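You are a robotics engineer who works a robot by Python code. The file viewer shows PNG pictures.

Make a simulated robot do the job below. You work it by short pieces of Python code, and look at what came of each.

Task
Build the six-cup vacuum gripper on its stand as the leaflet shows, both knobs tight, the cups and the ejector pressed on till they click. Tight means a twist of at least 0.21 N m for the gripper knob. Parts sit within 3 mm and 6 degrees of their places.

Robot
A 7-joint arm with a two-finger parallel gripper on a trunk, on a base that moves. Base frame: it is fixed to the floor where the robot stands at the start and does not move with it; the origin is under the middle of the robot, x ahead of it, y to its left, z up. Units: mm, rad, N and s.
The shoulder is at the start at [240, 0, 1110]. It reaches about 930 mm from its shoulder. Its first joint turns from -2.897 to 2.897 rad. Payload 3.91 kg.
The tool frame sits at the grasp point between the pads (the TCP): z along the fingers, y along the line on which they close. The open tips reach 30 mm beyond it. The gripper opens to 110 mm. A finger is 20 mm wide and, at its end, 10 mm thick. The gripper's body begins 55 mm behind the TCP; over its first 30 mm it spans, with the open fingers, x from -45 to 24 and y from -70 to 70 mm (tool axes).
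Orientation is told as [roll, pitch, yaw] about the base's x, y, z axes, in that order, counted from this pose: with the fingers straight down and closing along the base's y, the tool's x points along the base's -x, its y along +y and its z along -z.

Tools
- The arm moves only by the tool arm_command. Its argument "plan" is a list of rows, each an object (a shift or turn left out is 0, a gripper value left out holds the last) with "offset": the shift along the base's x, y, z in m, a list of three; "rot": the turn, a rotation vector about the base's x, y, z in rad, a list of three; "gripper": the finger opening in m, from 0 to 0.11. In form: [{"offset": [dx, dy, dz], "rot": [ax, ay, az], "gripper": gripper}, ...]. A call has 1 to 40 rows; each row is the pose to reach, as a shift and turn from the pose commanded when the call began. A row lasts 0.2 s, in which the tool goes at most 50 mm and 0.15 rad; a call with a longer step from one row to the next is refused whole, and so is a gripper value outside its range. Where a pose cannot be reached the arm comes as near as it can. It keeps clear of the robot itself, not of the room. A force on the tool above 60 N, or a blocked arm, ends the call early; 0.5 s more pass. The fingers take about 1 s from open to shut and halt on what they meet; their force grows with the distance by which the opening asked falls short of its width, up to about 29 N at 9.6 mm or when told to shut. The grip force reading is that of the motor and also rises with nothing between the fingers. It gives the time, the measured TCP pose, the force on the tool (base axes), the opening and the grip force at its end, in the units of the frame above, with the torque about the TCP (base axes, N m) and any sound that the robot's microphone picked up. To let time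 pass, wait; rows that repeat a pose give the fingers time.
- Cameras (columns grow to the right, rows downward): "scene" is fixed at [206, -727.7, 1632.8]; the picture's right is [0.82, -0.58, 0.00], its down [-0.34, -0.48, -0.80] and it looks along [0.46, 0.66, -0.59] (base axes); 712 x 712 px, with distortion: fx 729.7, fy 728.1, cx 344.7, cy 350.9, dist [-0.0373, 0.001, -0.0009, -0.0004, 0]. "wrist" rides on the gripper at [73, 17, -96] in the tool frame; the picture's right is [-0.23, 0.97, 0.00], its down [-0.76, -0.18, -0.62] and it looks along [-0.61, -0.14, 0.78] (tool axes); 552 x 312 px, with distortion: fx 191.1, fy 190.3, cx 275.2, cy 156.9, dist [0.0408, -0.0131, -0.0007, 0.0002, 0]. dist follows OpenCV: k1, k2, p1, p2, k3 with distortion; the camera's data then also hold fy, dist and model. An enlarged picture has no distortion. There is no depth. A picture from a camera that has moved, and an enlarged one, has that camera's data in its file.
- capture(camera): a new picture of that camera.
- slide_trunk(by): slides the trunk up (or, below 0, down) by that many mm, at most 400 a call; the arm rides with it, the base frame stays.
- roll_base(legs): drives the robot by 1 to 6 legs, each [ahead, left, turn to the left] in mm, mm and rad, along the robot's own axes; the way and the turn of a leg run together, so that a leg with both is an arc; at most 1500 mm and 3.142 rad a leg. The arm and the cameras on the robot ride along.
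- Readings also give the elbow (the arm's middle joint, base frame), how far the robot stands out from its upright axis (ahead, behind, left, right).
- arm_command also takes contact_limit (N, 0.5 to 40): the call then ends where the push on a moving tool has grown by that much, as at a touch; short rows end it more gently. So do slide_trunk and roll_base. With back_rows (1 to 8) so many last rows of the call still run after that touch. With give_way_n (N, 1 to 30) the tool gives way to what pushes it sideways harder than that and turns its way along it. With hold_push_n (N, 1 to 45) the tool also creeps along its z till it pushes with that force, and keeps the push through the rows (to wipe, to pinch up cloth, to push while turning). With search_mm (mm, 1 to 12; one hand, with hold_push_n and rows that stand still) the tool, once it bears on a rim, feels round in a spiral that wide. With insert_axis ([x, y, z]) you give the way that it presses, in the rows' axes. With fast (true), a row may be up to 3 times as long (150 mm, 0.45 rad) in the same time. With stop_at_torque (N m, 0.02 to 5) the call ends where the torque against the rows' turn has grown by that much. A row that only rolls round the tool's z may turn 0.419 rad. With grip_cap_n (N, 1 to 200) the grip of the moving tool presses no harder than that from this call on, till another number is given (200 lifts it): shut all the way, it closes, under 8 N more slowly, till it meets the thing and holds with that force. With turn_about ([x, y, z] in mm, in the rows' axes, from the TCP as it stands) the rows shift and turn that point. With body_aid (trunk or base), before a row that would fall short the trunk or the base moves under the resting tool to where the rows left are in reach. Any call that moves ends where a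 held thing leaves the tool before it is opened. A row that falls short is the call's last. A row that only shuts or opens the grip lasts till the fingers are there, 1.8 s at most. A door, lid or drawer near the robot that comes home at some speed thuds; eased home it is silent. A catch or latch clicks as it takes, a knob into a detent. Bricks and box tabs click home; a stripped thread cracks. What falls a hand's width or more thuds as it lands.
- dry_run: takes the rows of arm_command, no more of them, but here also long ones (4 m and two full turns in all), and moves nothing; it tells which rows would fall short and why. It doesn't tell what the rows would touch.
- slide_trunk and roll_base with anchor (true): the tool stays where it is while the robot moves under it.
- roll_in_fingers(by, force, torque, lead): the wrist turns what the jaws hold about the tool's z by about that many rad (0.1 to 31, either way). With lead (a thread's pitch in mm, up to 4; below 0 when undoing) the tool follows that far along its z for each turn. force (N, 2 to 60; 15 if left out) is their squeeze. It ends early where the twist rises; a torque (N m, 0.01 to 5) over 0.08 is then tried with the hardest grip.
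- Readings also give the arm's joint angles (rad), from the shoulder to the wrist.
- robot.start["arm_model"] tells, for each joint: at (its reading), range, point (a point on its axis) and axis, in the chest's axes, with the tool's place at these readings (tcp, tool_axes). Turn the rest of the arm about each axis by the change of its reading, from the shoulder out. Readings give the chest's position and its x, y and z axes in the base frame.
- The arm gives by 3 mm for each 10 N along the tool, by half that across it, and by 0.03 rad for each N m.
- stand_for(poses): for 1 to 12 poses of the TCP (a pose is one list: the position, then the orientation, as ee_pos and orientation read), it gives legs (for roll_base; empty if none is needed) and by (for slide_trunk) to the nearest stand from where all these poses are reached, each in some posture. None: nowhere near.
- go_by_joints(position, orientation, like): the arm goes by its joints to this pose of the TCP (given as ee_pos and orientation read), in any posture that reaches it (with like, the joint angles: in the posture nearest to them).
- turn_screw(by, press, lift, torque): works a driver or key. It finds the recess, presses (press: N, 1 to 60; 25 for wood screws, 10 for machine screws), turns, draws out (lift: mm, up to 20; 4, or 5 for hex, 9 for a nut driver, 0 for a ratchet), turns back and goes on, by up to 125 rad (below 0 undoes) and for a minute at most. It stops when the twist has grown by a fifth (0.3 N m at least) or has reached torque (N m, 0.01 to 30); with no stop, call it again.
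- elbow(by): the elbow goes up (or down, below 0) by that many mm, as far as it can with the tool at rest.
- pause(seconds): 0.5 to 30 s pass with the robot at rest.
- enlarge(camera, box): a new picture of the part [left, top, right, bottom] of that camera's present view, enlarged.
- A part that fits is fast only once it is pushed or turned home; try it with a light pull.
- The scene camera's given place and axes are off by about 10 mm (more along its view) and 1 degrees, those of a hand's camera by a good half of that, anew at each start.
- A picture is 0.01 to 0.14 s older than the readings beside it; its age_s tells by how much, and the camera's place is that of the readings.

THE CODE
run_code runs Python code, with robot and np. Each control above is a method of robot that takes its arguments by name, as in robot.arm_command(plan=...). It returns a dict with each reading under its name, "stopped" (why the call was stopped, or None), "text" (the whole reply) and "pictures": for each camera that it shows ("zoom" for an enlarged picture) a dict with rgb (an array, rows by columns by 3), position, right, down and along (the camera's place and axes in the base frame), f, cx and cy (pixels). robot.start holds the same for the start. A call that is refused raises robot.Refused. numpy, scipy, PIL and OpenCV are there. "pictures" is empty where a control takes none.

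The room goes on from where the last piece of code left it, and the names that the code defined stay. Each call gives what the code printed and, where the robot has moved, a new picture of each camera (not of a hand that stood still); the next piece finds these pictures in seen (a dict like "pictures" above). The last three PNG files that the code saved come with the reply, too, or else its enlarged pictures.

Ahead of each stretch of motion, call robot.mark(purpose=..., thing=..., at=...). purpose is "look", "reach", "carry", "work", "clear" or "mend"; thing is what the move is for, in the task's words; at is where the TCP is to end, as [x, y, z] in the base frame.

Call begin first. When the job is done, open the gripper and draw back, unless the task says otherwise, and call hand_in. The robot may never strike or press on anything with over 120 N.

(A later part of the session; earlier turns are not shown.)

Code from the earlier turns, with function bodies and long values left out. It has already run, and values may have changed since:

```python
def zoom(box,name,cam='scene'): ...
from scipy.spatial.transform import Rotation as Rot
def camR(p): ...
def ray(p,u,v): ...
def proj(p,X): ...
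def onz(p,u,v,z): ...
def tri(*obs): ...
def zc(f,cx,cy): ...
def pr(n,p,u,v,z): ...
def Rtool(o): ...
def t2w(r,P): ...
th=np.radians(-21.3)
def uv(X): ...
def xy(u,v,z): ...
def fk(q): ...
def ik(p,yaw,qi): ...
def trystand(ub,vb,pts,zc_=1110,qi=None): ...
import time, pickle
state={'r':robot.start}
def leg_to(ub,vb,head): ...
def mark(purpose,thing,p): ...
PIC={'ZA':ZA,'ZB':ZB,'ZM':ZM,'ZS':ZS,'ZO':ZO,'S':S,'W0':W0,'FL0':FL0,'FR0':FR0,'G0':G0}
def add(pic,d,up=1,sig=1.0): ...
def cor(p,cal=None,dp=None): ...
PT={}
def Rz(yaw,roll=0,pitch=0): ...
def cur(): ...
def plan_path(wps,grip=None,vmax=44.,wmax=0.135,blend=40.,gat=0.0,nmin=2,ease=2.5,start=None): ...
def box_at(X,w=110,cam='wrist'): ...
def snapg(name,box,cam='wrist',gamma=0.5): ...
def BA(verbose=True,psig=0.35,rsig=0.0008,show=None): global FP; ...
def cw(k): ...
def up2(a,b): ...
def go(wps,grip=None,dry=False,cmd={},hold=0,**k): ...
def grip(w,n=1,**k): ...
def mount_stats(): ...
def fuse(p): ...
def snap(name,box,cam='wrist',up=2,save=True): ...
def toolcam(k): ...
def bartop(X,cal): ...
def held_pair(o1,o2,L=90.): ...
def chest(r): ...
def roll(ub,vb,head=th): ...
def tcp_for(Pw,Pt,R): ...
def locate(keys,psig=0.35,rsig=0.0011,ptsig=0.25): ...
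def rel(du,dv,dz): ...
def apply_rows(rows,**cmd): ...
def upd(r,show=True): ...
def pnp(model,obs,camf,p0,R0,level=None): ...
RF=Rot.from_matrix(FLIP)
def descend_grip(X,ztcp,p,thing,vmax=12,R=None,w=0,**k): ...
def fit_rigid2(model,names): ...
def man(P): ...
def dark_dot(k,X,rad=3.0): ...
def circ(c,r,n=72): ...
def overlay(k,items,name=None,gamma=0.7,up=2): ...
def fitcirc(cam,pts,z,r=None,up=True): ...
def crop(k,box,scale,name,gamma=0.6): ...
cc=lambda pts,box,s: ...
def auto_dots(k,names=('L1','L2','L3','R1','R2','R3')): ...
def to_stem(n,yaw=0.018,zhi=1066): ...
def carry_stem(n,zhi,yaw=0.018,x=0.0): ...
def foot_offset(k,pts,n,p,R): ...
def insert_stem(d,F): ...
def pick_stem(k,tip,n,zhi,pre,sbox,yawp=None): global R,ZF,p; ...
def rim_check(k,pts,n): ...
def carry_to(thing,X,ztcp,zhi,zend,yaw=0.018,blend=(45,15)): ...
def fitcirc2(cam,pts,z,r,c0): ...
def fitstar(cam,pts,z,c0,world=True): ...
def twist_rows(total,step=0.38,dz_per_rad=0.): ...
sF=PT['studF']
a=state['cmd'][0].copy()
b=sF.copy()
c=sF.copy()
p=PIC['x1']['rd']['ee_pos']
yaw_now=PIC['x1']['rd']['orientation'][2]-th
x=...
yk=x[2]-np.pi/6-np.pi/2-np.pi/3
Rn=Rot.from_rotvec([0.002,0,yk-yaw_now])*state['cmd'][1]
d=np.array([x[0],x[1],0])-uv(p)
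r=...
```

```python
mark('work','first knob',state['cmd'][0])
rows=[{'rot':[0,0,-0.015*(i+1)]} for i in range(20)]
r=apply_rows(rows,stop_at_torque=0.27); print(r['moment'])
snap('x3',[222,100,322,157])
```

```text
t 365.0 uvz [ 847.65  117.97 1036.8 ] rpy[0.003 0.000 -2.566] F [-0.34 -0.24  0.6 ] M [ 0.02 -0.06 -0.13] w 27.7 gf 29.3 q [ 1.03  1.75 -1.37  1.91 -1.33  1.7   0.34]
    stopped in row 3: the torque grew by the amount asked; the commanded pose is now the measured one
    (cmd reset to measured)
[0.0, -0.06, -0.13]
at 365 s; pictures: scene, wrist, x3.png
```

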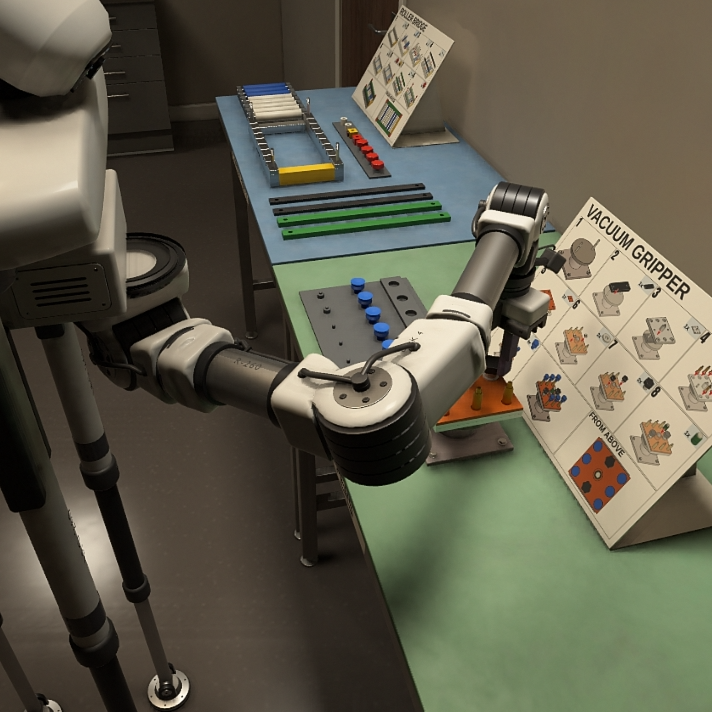

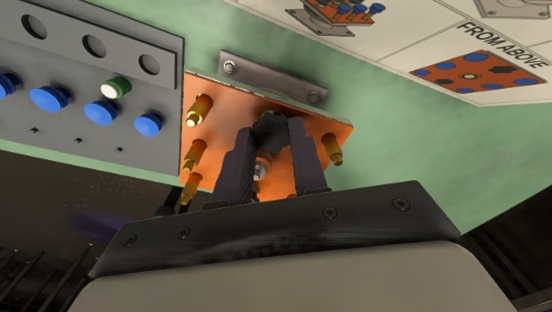

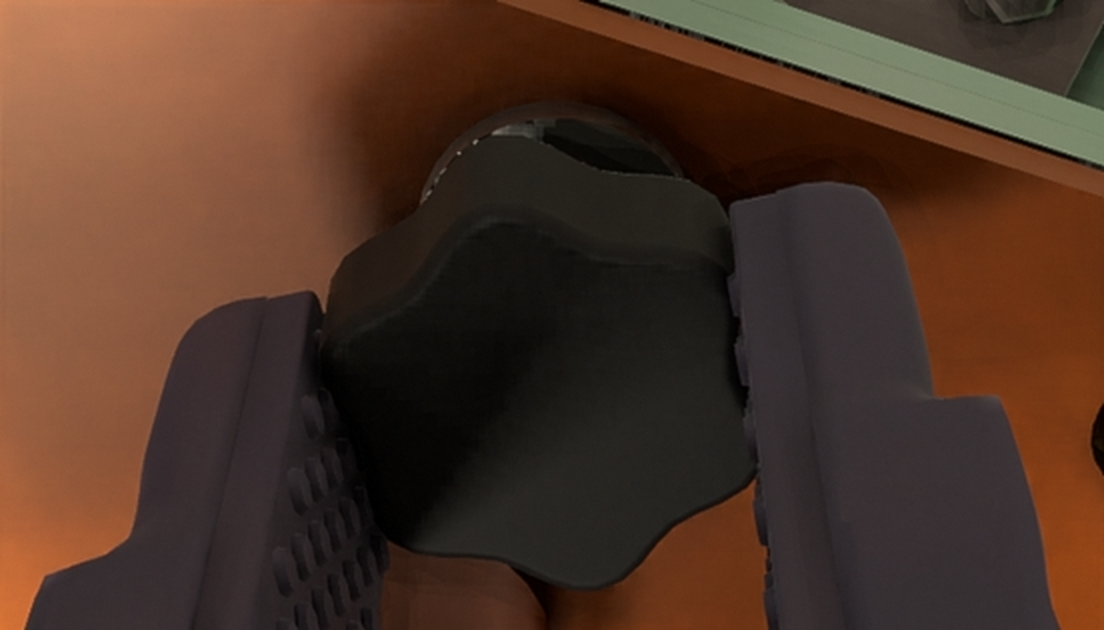

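```python
print('ejector green r',fitcirc(cw('i1'),[(838,365),(1037,355),(937,284)],924.5)[0][2],'white r',fitcirc(cw('i1'),[(866,395),(1027,385),(946,470),(945,311)],928.5)[0][2])
YB=0.018-np.pi
mark('clear','first knob',rel(0,0,34)); r=grip(38)
w=PT['ej']; u0,v0,_=uv(w); mark('reach','ejector',[w[0],w[1],940])
r=go([(rel(0,0,36),None),(xy(u0,v0,1068),Rz(YB)),(xy(u0,v0,968),Rz(YB))],grip=32,gat=0.3,blend=[8,40],vmax=42)
print('elbow',uv(r['elbow']))
snap('y1',[222,100,322,157]); snap('y2',[395,320,530,455],'scene')
```

```text
ejector green r 9.72315452915253 white r 7.861737138341517
t 365.7 uvz [ 847.61  118.06 1036.8 ] rpy[0.004 0.001 -2.562] F [-0.2   0.24  0.6 ] M [ 0.01 -0.01 -0.02] w 38.0 gf 0.0 q [ 1.03  1.75 -1.37  1.91 -1.33  1.7   0.33]
    mean force: [-0.11, -0.1, -0.16]
    meas-cmd uvz [-0.04  0.09  0.  ] mrad [-0.29 -1.38  4.  ]
t 368.1 uvz [790.28 284.93 967.3 ] rpy[0.006 -0.002 3.163] F [-0.3  -0.33 -1.3 ] M [ 0.   -0.01  0.  ] w 31.8 gf 0.2 q [ 0.71  1.83 -1.57  2.07 -1.34  1.46  1.33]
    meas-cmd uvz [ 0.04  1.24 -0.7 ] mrad [-6.04  1.88  3.17]
elbow [ 674.06  -55.65 1204.  ]
at 368 s; pictures: scene, wrist, y1.png, y2.png
```

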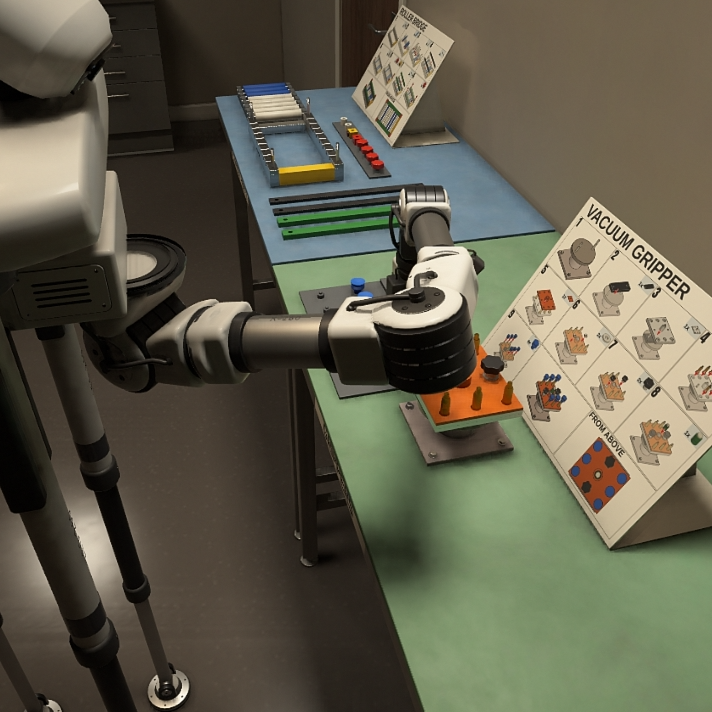

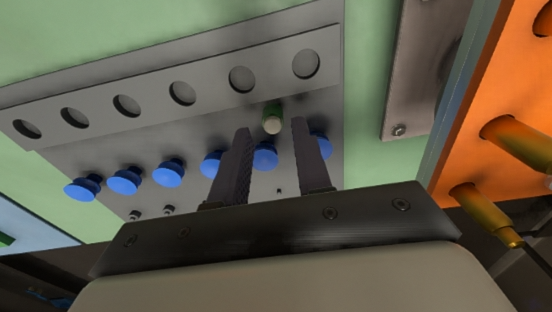

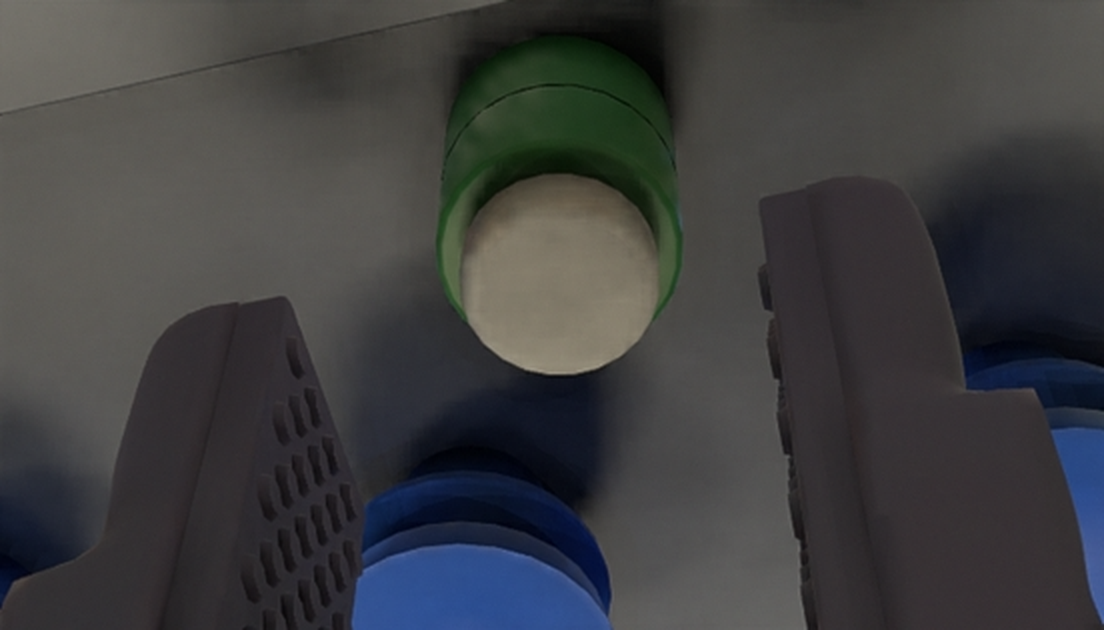

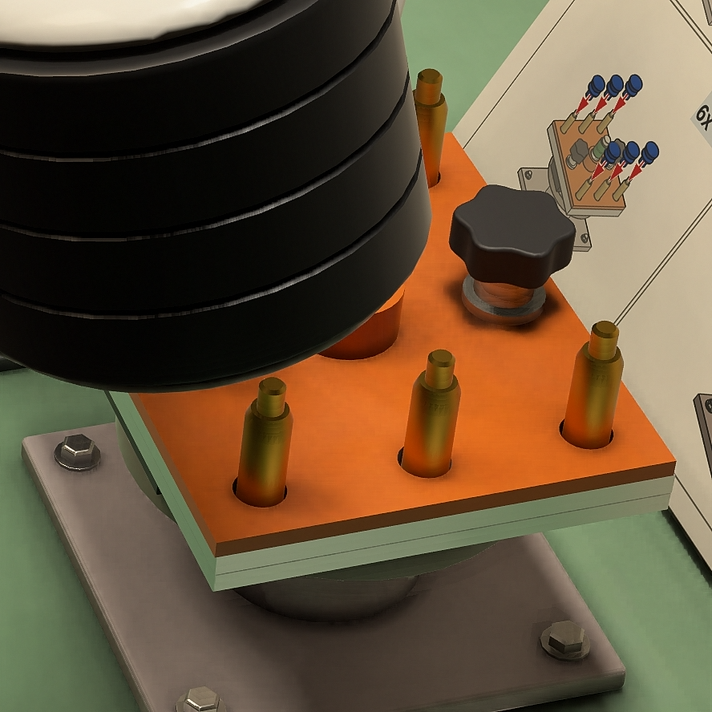

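```python
p=PIC['y1']['rd']['ee_pos']
e1=fitcirc2(cw('y1'),[(560,36),(480,68),(645,70),(452,115),(668,112)],906.3,9.8,PT['ej']); e2=fitcirc2(cw('y1'),[(559,375),(462,280),(657,282),(490,345),(630,347)],928.6,7.85,PT['ej'])
print(uv([*e1[0],0]),e1[1],uv([*e2[0],0]),e2[1])
c=(e1[0]+e2[0])/2
r=descend_grip(np.r_[c,929],941,p,'ejector',vmax=10,R=Rot.from_rotvec(xy(0.003,0,0))*state['cmd'][1])
snap('y3',[222,100,322,157]); ZE=(2*PIC['y3']['rd']['ee_pos'][2]+state['cmd'][0][2])/3-906.4; print('ejector bottom in tool',ZE)
if 17<r['grip_width']<21:
    r=carry_to('ejector',PT['ptip'],1014.3+ZE+3,1075,1006.5+ZE,yaw=YB)
    snap('y4',[222,100,322,157]); snap('y5',[130,0,400,190])
```

```text
[790.29 283.99   0.  ] 0.3381081783148705 [790.41 284.06   0.  ] 0.5727168354375918
t 369.8 uvz [790.8  284.71 940.4 ] rpy[-0.005 0.001 3.163] F [ 0.78 -0.34  0.4 ] M [ 0.02 -0.02 -0.02] w 31.8 gf 0.1 q [ 0.71  1.8  -1.62  2.08 -1.39  1.42  1.33]
    meas-cmd uvz [-0.48  1.64 -0.73] mrad [ 4.13 -1.56  2.05]
t 370.3 uvz [790.8  284.71 940.2 ] rpy[-0.005 0.001 3.163] F [ 0.15 -0.37 -0.3 ] M [ 0.02 -0.02 -0.01] w 17.6 gf 29.2 q [ 0.71  1.8  -1.62  2.08 -1.39  1.42  1.33]
    mean force: [-0.17, -0.11, -0.19]
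    meas-cmd uvz [-0.32  1.07 -0.67] mrad [ 2.69 -1.01  1.33]
ejector bottom in tool 33.87868492073869
t 372.7 uvz [ 801.95  118.18 1052.3 ] rpy[0.003 0.000 3.164] F [ 0.89 -0.08 -0.1 ] M [ 0.01  0.04 -0.01] w 17.5 gf 28.8 q [ 1.13  1.84 -1.34  2.04 -1.23  1.65  0.93]
    meas-cmd uvz [-0.63 -0.25  1.12] mrad [-3.   -0.06  4.16]
at 373 s; pictures: scene, wrist, y3.png, y4.png, y5.png
```

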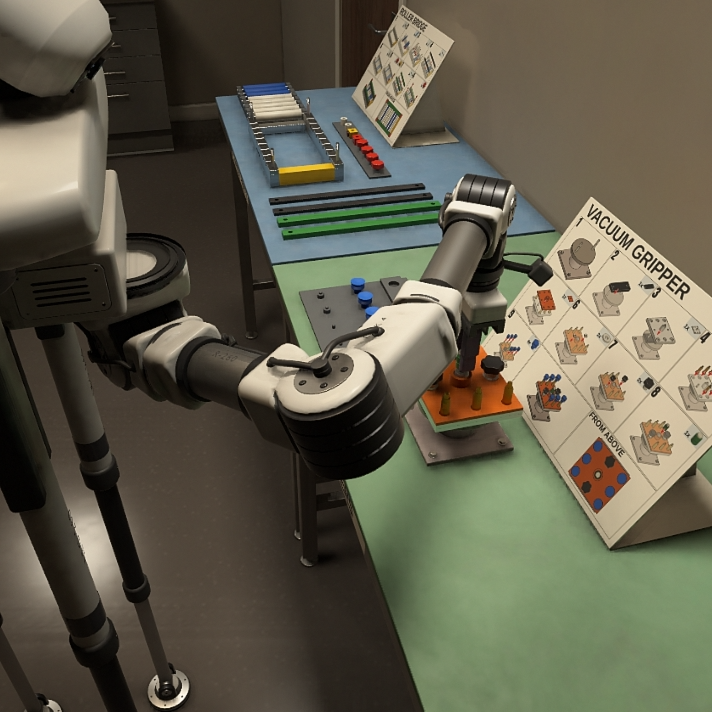

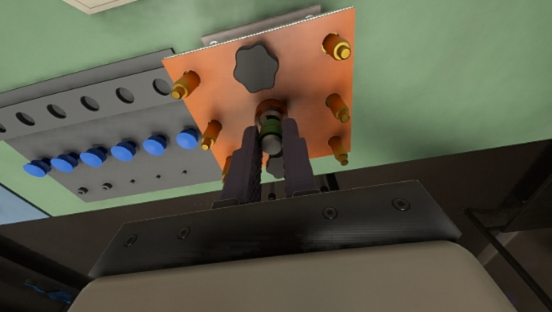

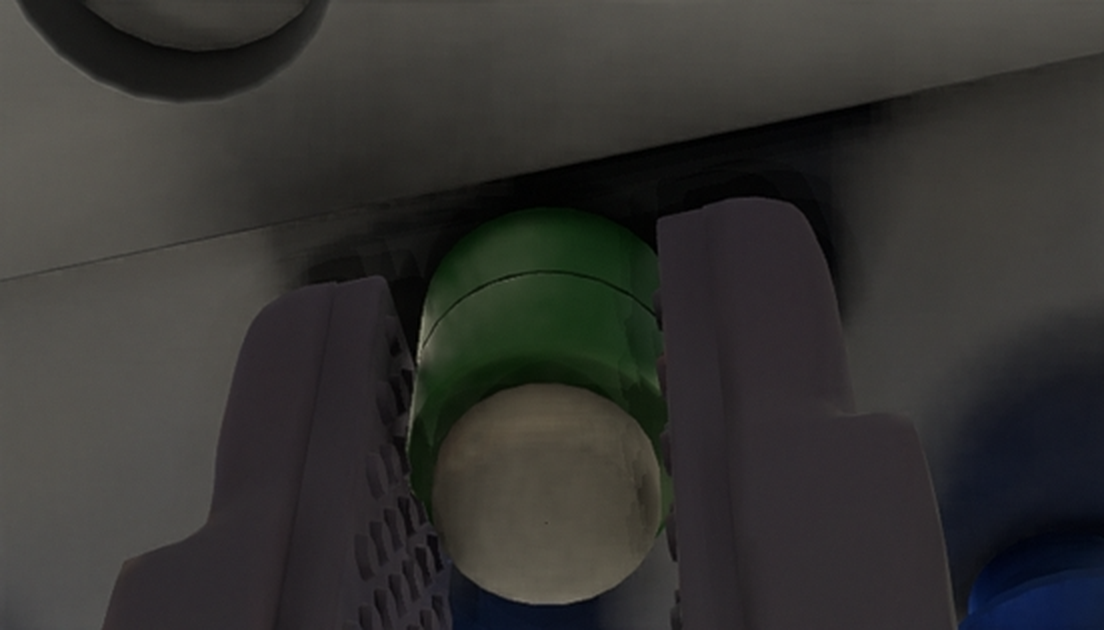

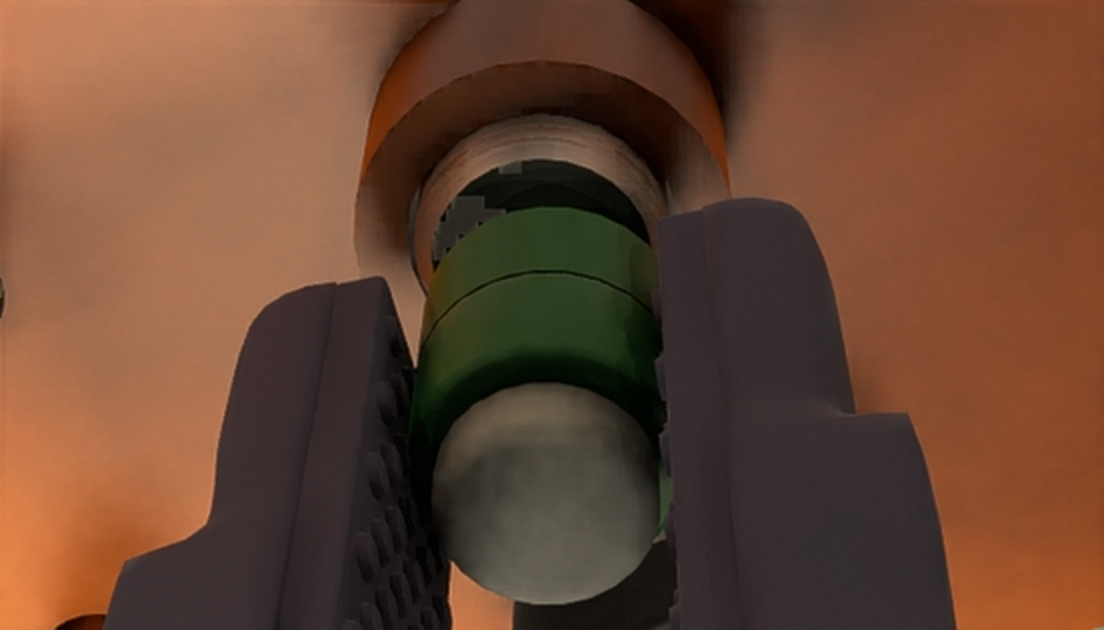

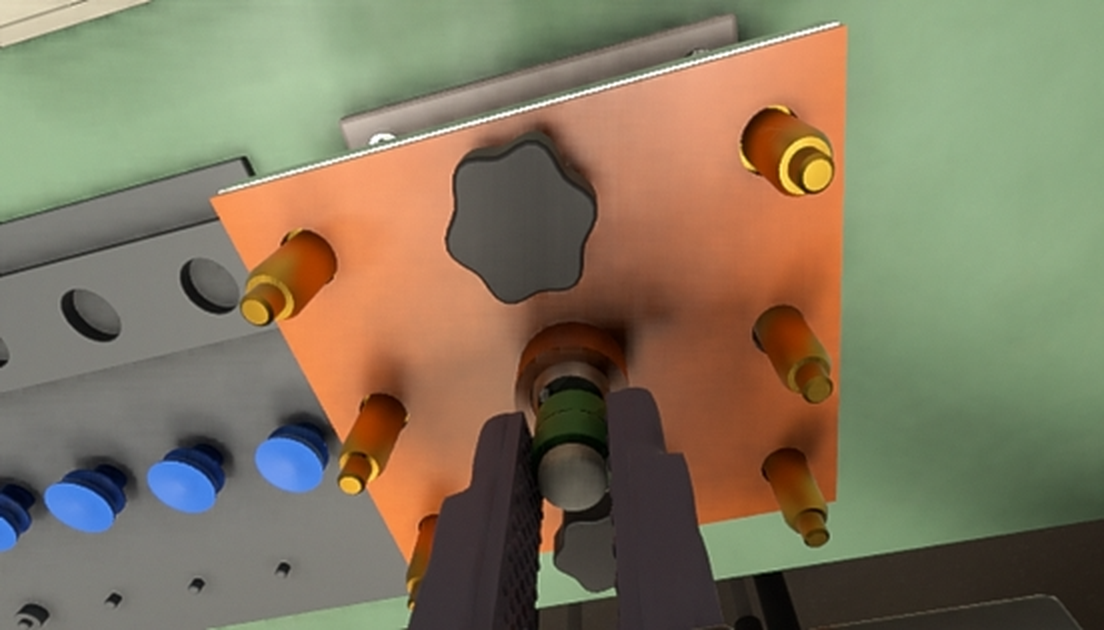

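```python
add('t9',dict(tR3=(443,207),tR2=(692,76),tL2=(823,562),tL1=(1018,513),ptip=(766,369),studN=(957,261)),2)
add('u1',dict(tR3=(393,246),tR2=(607,69),ptip=(753,347),studN=(951,194),tL1=(1065,455)),2)
add('v9',dict(tR2=(400,101),tR1=(669,194),ptip=(373,391),tL3=(163,552),tL2=(349,591)),2)
add('w3',dict(tL2=(329,166),tL1=(308,404),ptip=(651,263),tR2=(922,372)),2)
add('y5',dict(tR3=(818,174),tR2=(819,390),tR1=(817,537),tL3=(255,313),tL2=(351,485),rk6=(210,286)),2)
t0=time.time(); BA(False,psig=0.45,rsig=0.0011,show=['studN','studF','ptip','tL1','tL2','tL3','tR1','tR2','tR3','c1','c2','c3','c4','c5','c6']); print(time.time()-t0)
p,R=locate(['y5'],psig=0.45); Rt=R*RF
eb=fitcirc2(toolcam('y4'),[(550,207),(470,233),(630,232),(437,272)],ZE,9.0,(0,0)); print('ejector bottom tool',eb, 'mid',fitcirc2(toolcam('y4'),[(548,271),(470,294),(630,293),(424,342)],ZE-8,9.0,(0,0)))
E=p+Rt.apply([eb[0][0],eb[0][1],ZE]); d=uv(PT['ptip'])-uv(E); print('need',d)
print('boss seen',uv([*fitcirc2(cw('y4'),[(548,160),(470,186),(625,188),(435,235),(650,228)],1006.5,8.6,PT['ptip'])[0],0])[:2]-uv(PT['ptip'])[:2])
```

```text
cost 90.4 wrist [ 1.71 -1.43 -7.34] [-0.24  0.43 -0.15] sd [0.15 0.28 0.36] [0.06 0.04 0.04] FP [ 9.61  0.95 29.72]
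scene [ 5.63 -0.08 -0.52] [-0.74 -0.32 -0.71] sd [0.95 1.08 1.04]
W0 rms 0.63 [('trFL', [0.8, 1.9])]
g1 rms 0.76 [('boltFL', [0.1, 2.1])]
i5 rms 1.27 [('ptip', [-1.2, -2.2])]
t9 rms 1.03 [('tL2', [1.7, 2.4])]
c1 [752.   499.06 929.39] [0.49 0.54 0.65]
c2 [753.06 449.28 929.35] [0.47 0.52 0.62]
c3 [754.04 399.18 929.83] [0.43 0.46 0.59]
c4 [754.97 349.46 929.42] [0.41 0.44 0.57]
c5 [756.1  299.49 929.64] [0.34 0.36 0.52]
c6 [757.05 249.64 929.23] [0.3  0.32 0.5 ]
ptip [ 802.47  118.57 1014.81] [0.17 0.17 0.45]
studF [ 847.36  119.23 1000.03] [0.19 0.18 0.43]
studN [ 757.31  117.82 1000.15] [0.17 0.18 0.44]
tL1 [ 755.79  173.93 1023.14] [0.23 0.25 0.49]
tL2 [ 800.61  174.71 1022.66] [0.21 0.2  0.48]
tL3 [ 844.67  175.04 1023.1 ] [0.31 0.24 0.52]
tR1 [ 758.68   61.27 1022.93] [0.21 0.21 0.47]
tR2 [ 803.13   62.   1022.96] [0.18 0.18 0.45]
tR3 [ 847.41   63.52 1022.87] [0.22 0.21 0.47]
32.81814980506897
located [ 801.27  118.12 1051.02] mrad [   2.23   -0.41 3162.5 ] d [ 0.57 -0.2  -0.48] cost 4.5
ejector bottom tool (array([1.27, 0.22]), np.float64(0.025795612679814894)) mid (array([ 0.78, -0.05]), np.float64(0.19831704827920582))
need [-0.07  0.71 -2.33]
boss seen [-1.01  0.08]
at 373 s; pictures: none, as the robot has not moved
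```

```python
eb=fitcirc2(toolcam('y4'),[(550,207),(470,233),(630,232),(437,272)],ZE,9.5,(0,0)); print(eb, 'free',fitcirc(toolcam('y4'),[(548,271),(470,294),(630,293),(424,342),(658,316)],ZE-8))
E=p+Rt.apply([0.8,0.1,ZE]); d=uv(PT['ptip'])-uv(E); print('need',d)
mark('work','ejector',rel(d[0],d[1],d[2]-8))
rows=[(d[0],d[1],0)]+[(d[0],d[1],z) for z in np.arange(-1.5,-13,-1.8)]
r=apply_rows([{'offset':list(map(float,xy(*x)/1000))} for x in rows],contact_limit=4)
snap('y6',[222,100,322,157]); snap('y7',[130,0,400,190]); print('ejector bottom',PIC['y7']['rd']['ee_pos'][2]-ZE)
```

```text
(array([0.66, 0.22]), np.float64(0.08799512523028064)) free (array([-0.06, -0.03,  9.69]), np.float64(0.04582478153304059))
need [ 0.41  0.61 -2.33]
t 374.8 uvz [ 802.5   119.25 1043.6 ] rpy[0.003 0.002 3.163] F [-0.76  0.56  1.2 ] M [ 0.01  0.   -0.02] w 17.5 gf 29.4 q [ 1.13  1.83 -1.36  2.05 -1.24  1.64  0.94]
    stopped in row 8: the force on the tool changed by as much as was asked; the commanded pose now lies on the row's line, as far along as the tool got
    cmd on line; meas-cmd [-0.27  0.31  0.  ]
ejector bottom 1008.8555784852157
at 375 s; pictures: scene, wrist, y6.png, y7.png
```

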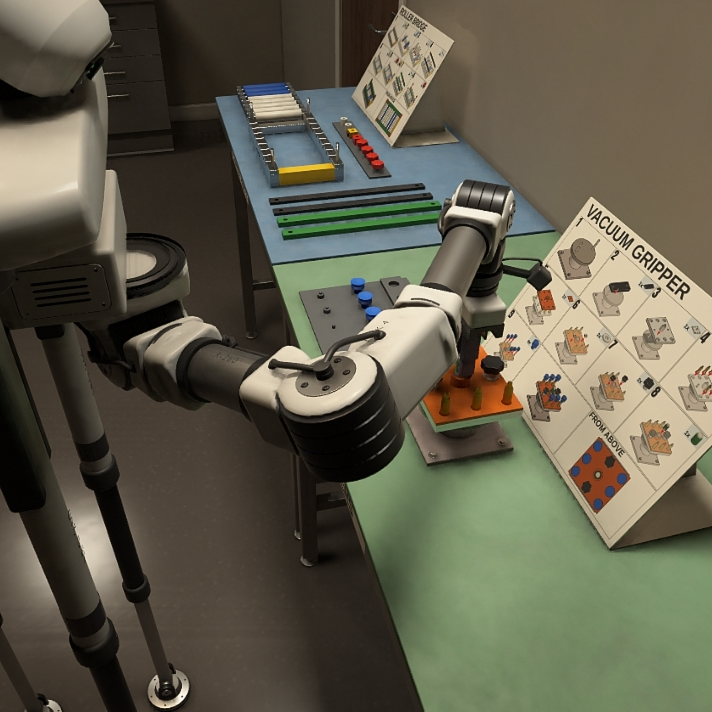

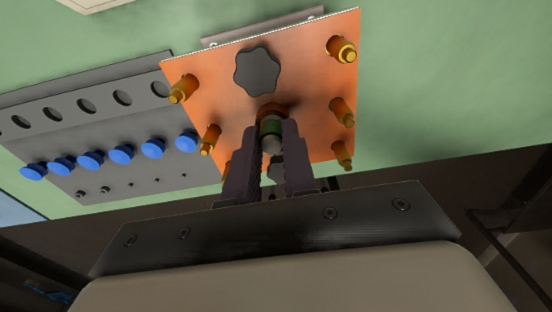

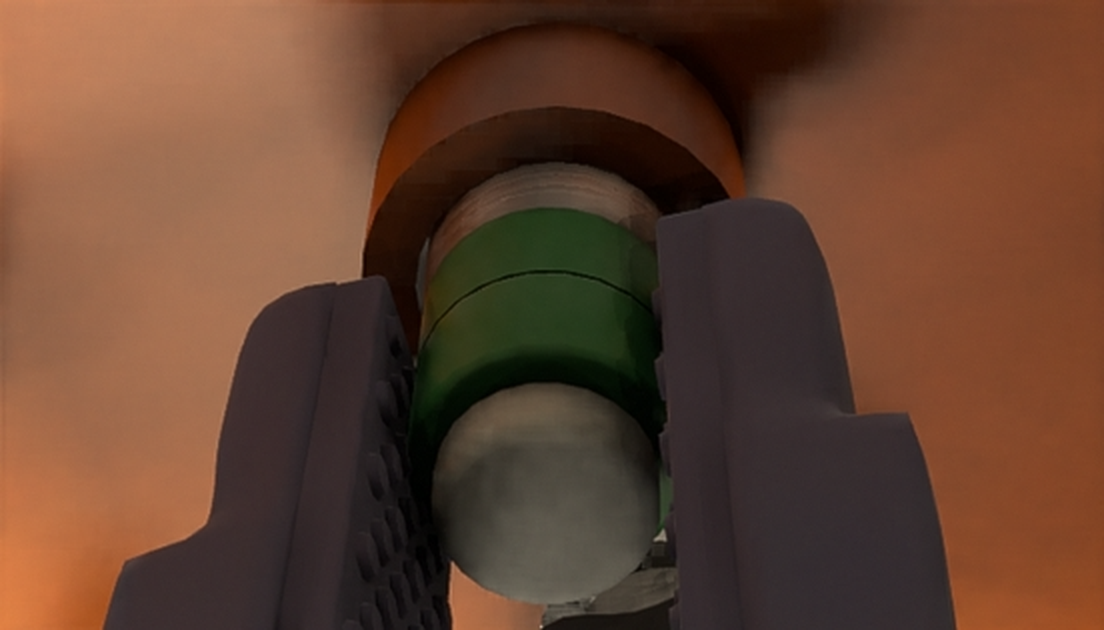

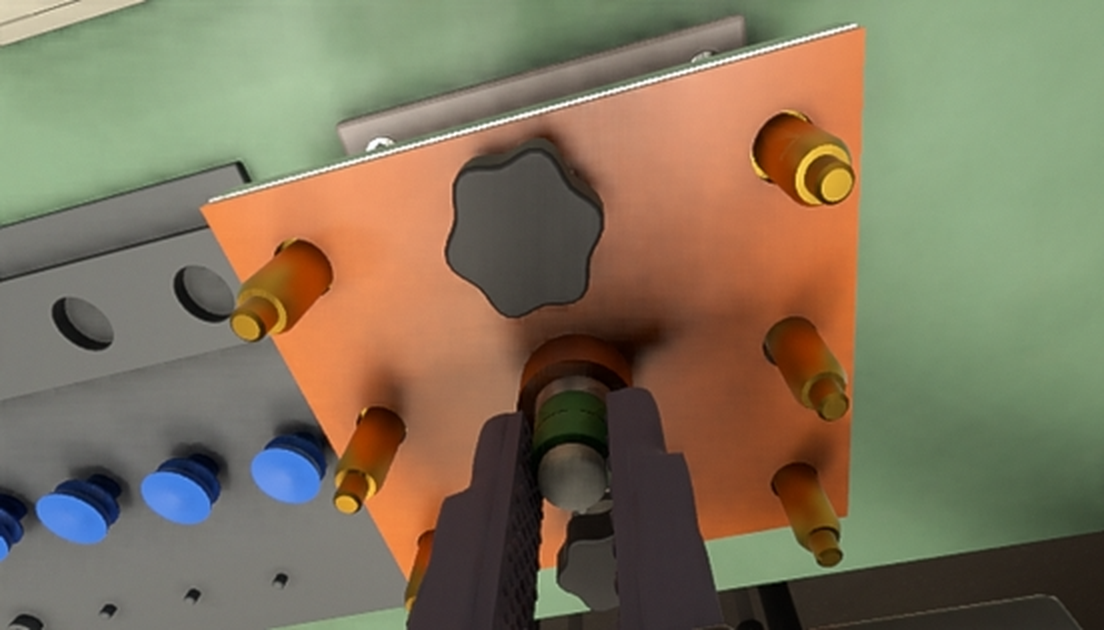

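```python
def zrows(zs): return [{'offset':[0,0,float(z)/1000]} for z in zs]
z0=state['cmd'][0][2]
r=apply_rows(zrows(np.arange(-1.5,-13.6,-1.5)),contact_limit=25)
print(r['text'][-300:])
snap('y8',[222,100,322,157]); print('ejector bottom',PIC['y8']['rd']['ee_pos'][2]-ZE)
```

```text
t 376.9 uvz [ 802.51  118.94 1039.9 ] rpy[0.002 0.009 3.160] F [ 0.27 -0.97 21.9 ] M [-0.01 -0.01 -0.03] w 17.6 gf 28.5 q [ 1.13  1.82 -1.37  2.05 -1.26  1.62  0.94]
    heard: snap
    meas-cmd uvz [-0.26 -0.01  9.8 ] mrad [-0.78 -9.01 -1.3 ]
t the tool's z of: [2.094, -4.014]
trunk travel left (down, up): [-630.0, 52.0]
robot x, y, heading: [188.5, 81.1, -0.366]
stands out: [752.0, 340.0, 340.0, 370.0]
chest position: [322.0, 27.5, 1115.9]
chest axes: [[0.9328, -0.3605, 0.0016], [0.3605, 0.9328, 0.0], [-0.0015, 0.0006, 1.0]]
heard: snap
ejector bottom 1005.9657574723177
at 377 s; pictures: scene, wrist, y8.png
```

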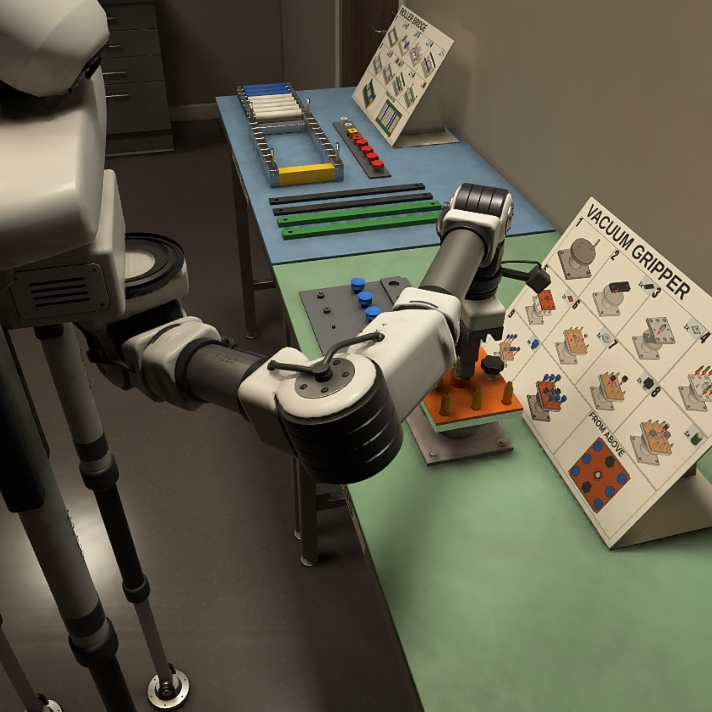

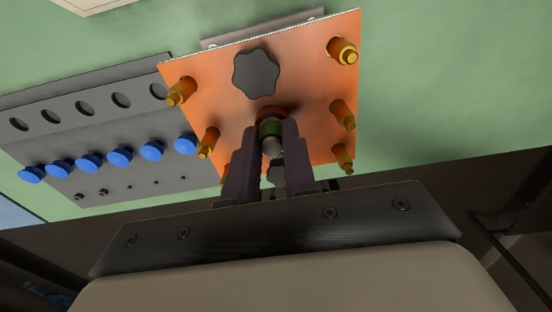

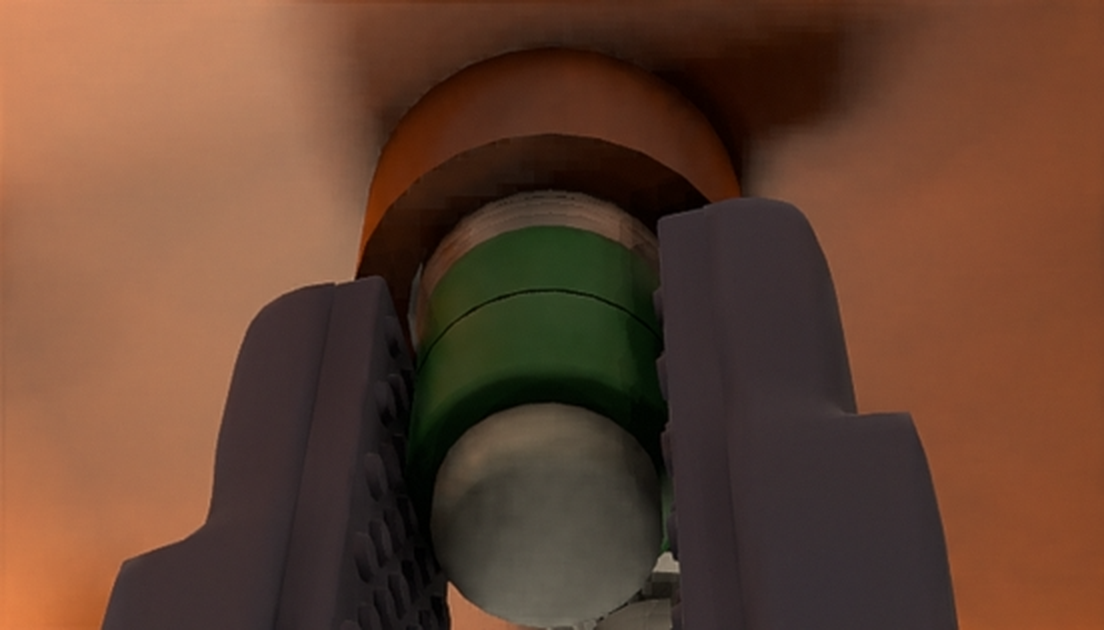

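```python
def pull_check(extra=2.0):
    up=state['r']['ee_pos'][2]-state['cmd'][0][2]
    state['filt']=False
    r=apply_rows(zrows([up*0.4,up*0.8,up+extra*0.3,up+extra,up+extra,up+extra])); state['filt']=True
    return r
r=pull_check(2.0)
snap('y9',[222,100,322,157])
```

```text
t 378.1 uvz [ 802.64  118.88 1039.8 ] rpy[0.000 0.001 3.164] F [-1.8  -0.06 -6.9 ] M [ 0.03 -0.07 -0.04] w 17.7 gf 28.7 q [ 1.13  1.83 -1.36  2.05 -1.25  1.63  0.94]
    mean force: [-1.18, 0.33, -5.84]
    meas-cmd uvz [-0.13 -0.07 -2.1 ] mrad [ 1.07 -0.98  2.71]
at 378 s; pictures: scene, wrist, y9.png
```

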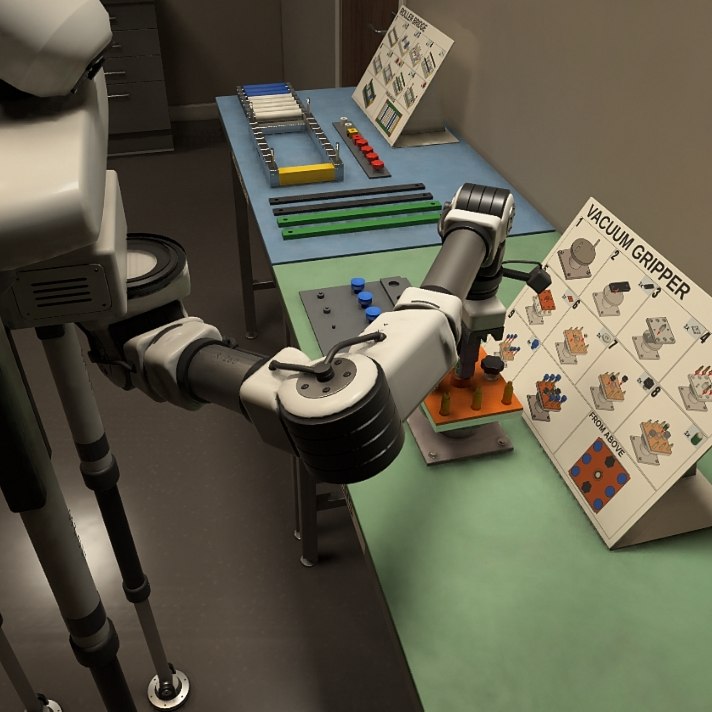

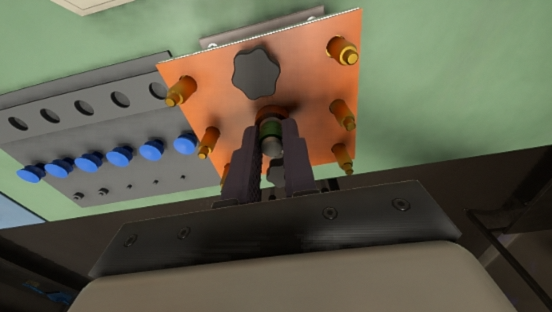

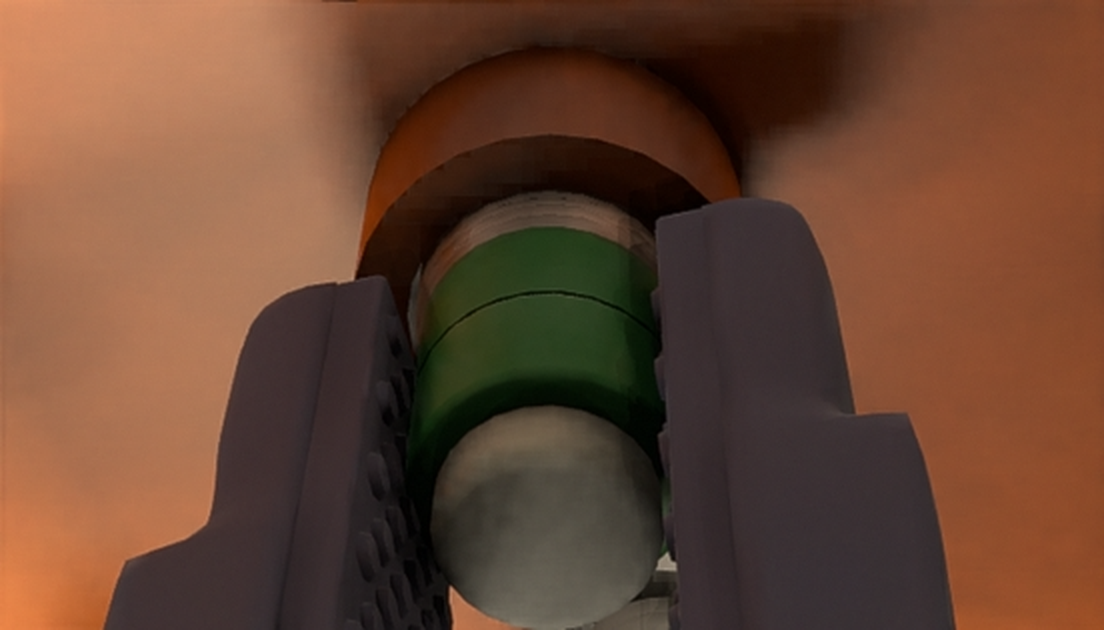

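```python
def to_cup(n,prev,yaw=None,zhi=1078,w0=36):
    yaw=YB if yaw is None else yaw
    mark('clear',prev,rel(0,0,zhi-state['cmd'][0][2])); r=grip(w0)
    w=PT[n]; u0,v0,_=uv(w); mark('reach','suction cup',[w[0],w[1],945])
    a=state['cmd'][0].copy(); a[2]=zhi
    r=go([(a,None),(xy(u0,v0,zhi-6),Rz(yaw)),(xy(u0,v0,968),Rz(yaw))],grip=37 if w0<34 else None,gat=0.3,blend=[8,45],vmax=44)
    print('elbow',uv(r['elbow'])); return r
r=to_cup('c1','ejector',zhi=1074,w0=30)
snap('A1',[222,100,322,157]); snap('A2',[395,320,530,455],'scene')
```

```text
t 379.3 uvz [ 802.83  118.95 1040.  ] rpy[0.000 -0.001 3.164] F [-0.34 -0.78 -0.5 ] M [-0.03  0.01  0.01] w 29.6 gf 0.1 q [ 1.13  1.83 -1.36  2.05 -1.25  1.63  0.94]
    mean force: [-0.12, 0.26, -0.51]
    meas-cmd uvz [ 0.06  0.01 -1.9 ] mrad [1.03 1.02 2.71]
t 382.6 uvz [751.17 499.48 968.2 ] rpy[0.000 0.001 3.164] F [ 0.48 -0.13  0.9 ] M [-0.04  0.04 -0.01] w 36.5 gf 0.0 q [ 0.12  1.8  -1.61  1.77 -1.36  1.49  1.62]
    meas-cmd uvz [-0.82  0.42  0.2 ] mrad [ 0.02 -1.    4.16]
elbow [ 740.56  137.72 1191.6 ]
at 383 s; pictures: scene, wrist, A1.png, A2.png
```

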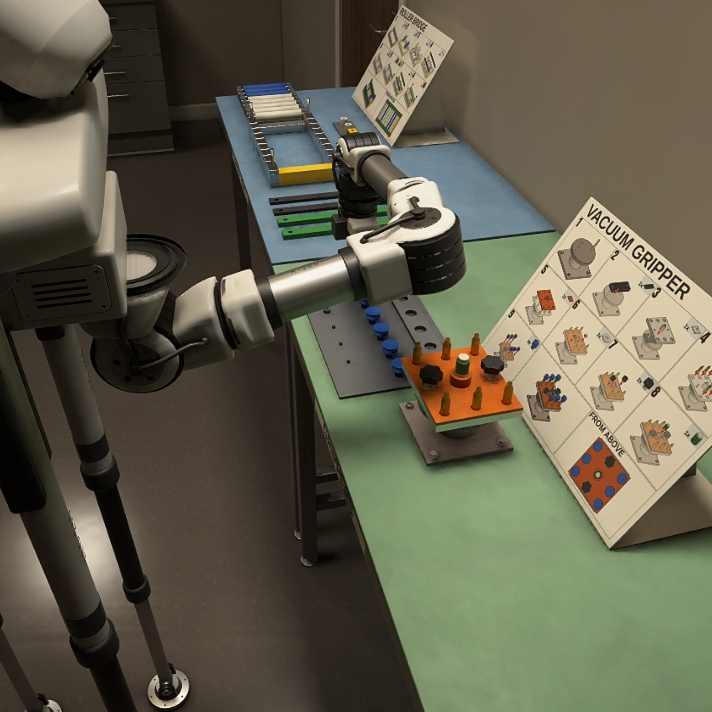

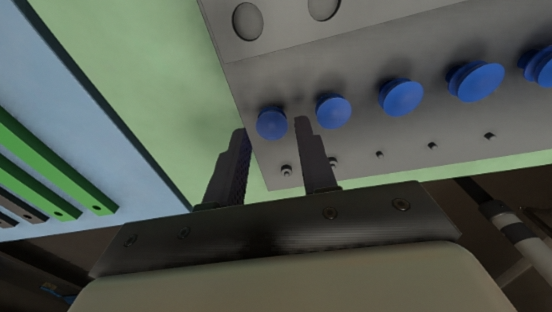

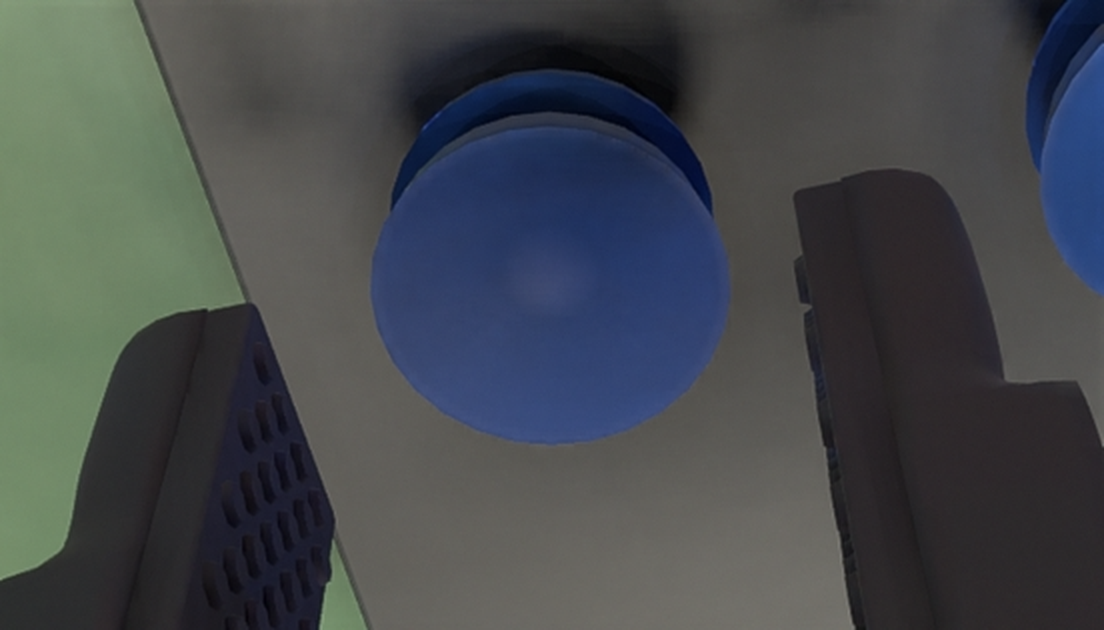

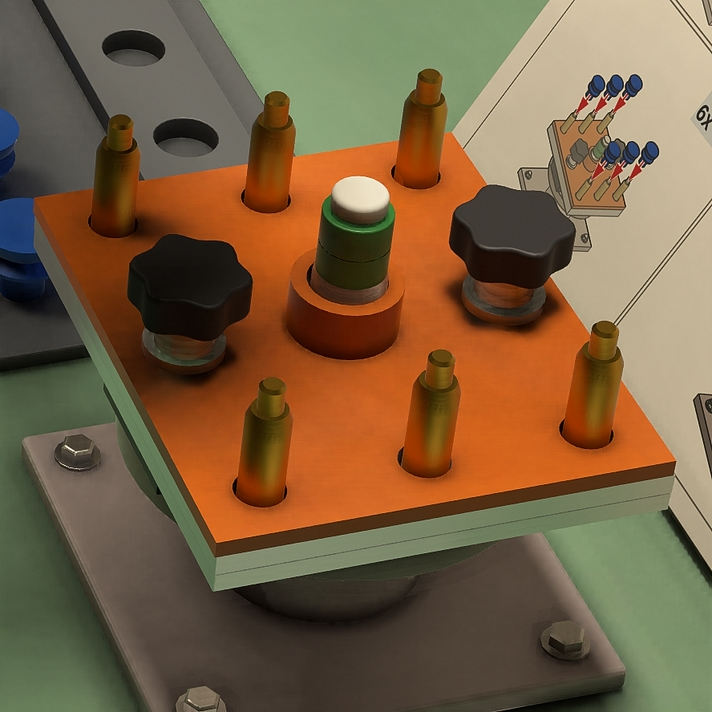

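```python
def lip_pts(k):
    """outline of the blue cup's far half + sides, automatically, near picture centre"""
    im=PIC[k]['rgb'].astype(float); b=im[...,2]-0.5*(im[...,0]+im[...,1]); return b
def pick_cup(k,pts,stem,zhi,pre,yawp=None):
    global ZC,p,R
    p=PIC[k]['rd']['ee_pos']; c,e=fitcirc(cw(k),pts,929.4); print('cup',uv([c[0],c[1],0])[:2],'r %.2f e %.2f'%(c[2],e))
    r=descend_grip(np.r_[c[:2],929],944.5,p,'suction cup',vmax=10)
    snap(pre+'3',[222,110,322,167]); ZC=(2*PIC[pre+'3']['rd']['ee_pos'][2]+state['cmd'][0][2])/3-929.4; print('cup top in tool',ZC)
    if r['stopped'] is None and 22<r['grip_width']<28:
        r=carry_to('suction cup',PT[stem],1023+23+ZC+3,zhi,1015+23+ZC,yaw=YB)
        snap(pre+'4',[222,110,322,167]); snap(pre+'5',[60,0,400,200] if stem[1]=='R' else [170,0,510,200])
pick_cup('A1',[(551,126),(371,285),(731,285),(551,444),(425,172),(678,172),(425,400),(678,398)],'tR3',1082,'A')
```

```text
cup [751.88 498.69] r 13.52 e 0.12
t 384.0 uvz [752.53 499.04 944.9 ] rpy[0.000 -0.001 3.164] F [-0.09  0.5  -0.1 ] M [ 0.02  0.01 -0.03] w 36.5 gf 0.2 q [ 0.11  1.77 -1.64  1.77 -1.39  1.46  1.62]
    meas-cmd uvz [ 0.07 -0.18  0.22] mrad [-0.03  1.35  2.71]
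t 384.8 uvz [752.62 499.08 944.9 ] rpy[0.000 -0.001 3.164] F [-0.33  0.84  0.2 ] M [ 0.03  0.   -0.04] w 25.1 gf 28.9 q [ 0.11  1.77 -1.64  1.77 -1.39  1.46  1.62]
    mean force: [0.02, -0.1, 0.16]
    meas-cmd uvz [ 0.14 -0.08  0.14] mrad [-0.02  0.88  1.76]
cup top in tool 14.93631196516003
t 388.4 uvz [ 847.55   63.73 1064.6 ] rpy[0.000 -0.001 3.164] F [-0.72  0.47 -0.2 ] M [-0.   -0.04  0.02] w 25.1 gf 29.5 q [ 1.13  1.78 -1.32  1.85 -1.3   1.74  0.76]
    meas-cmd uvz [0.13 0.2  0.66] mrad [-0.02  1.    4.16]
at 388 s; pictures: scene, wrist, A3.png, A4.png, A5.png
```

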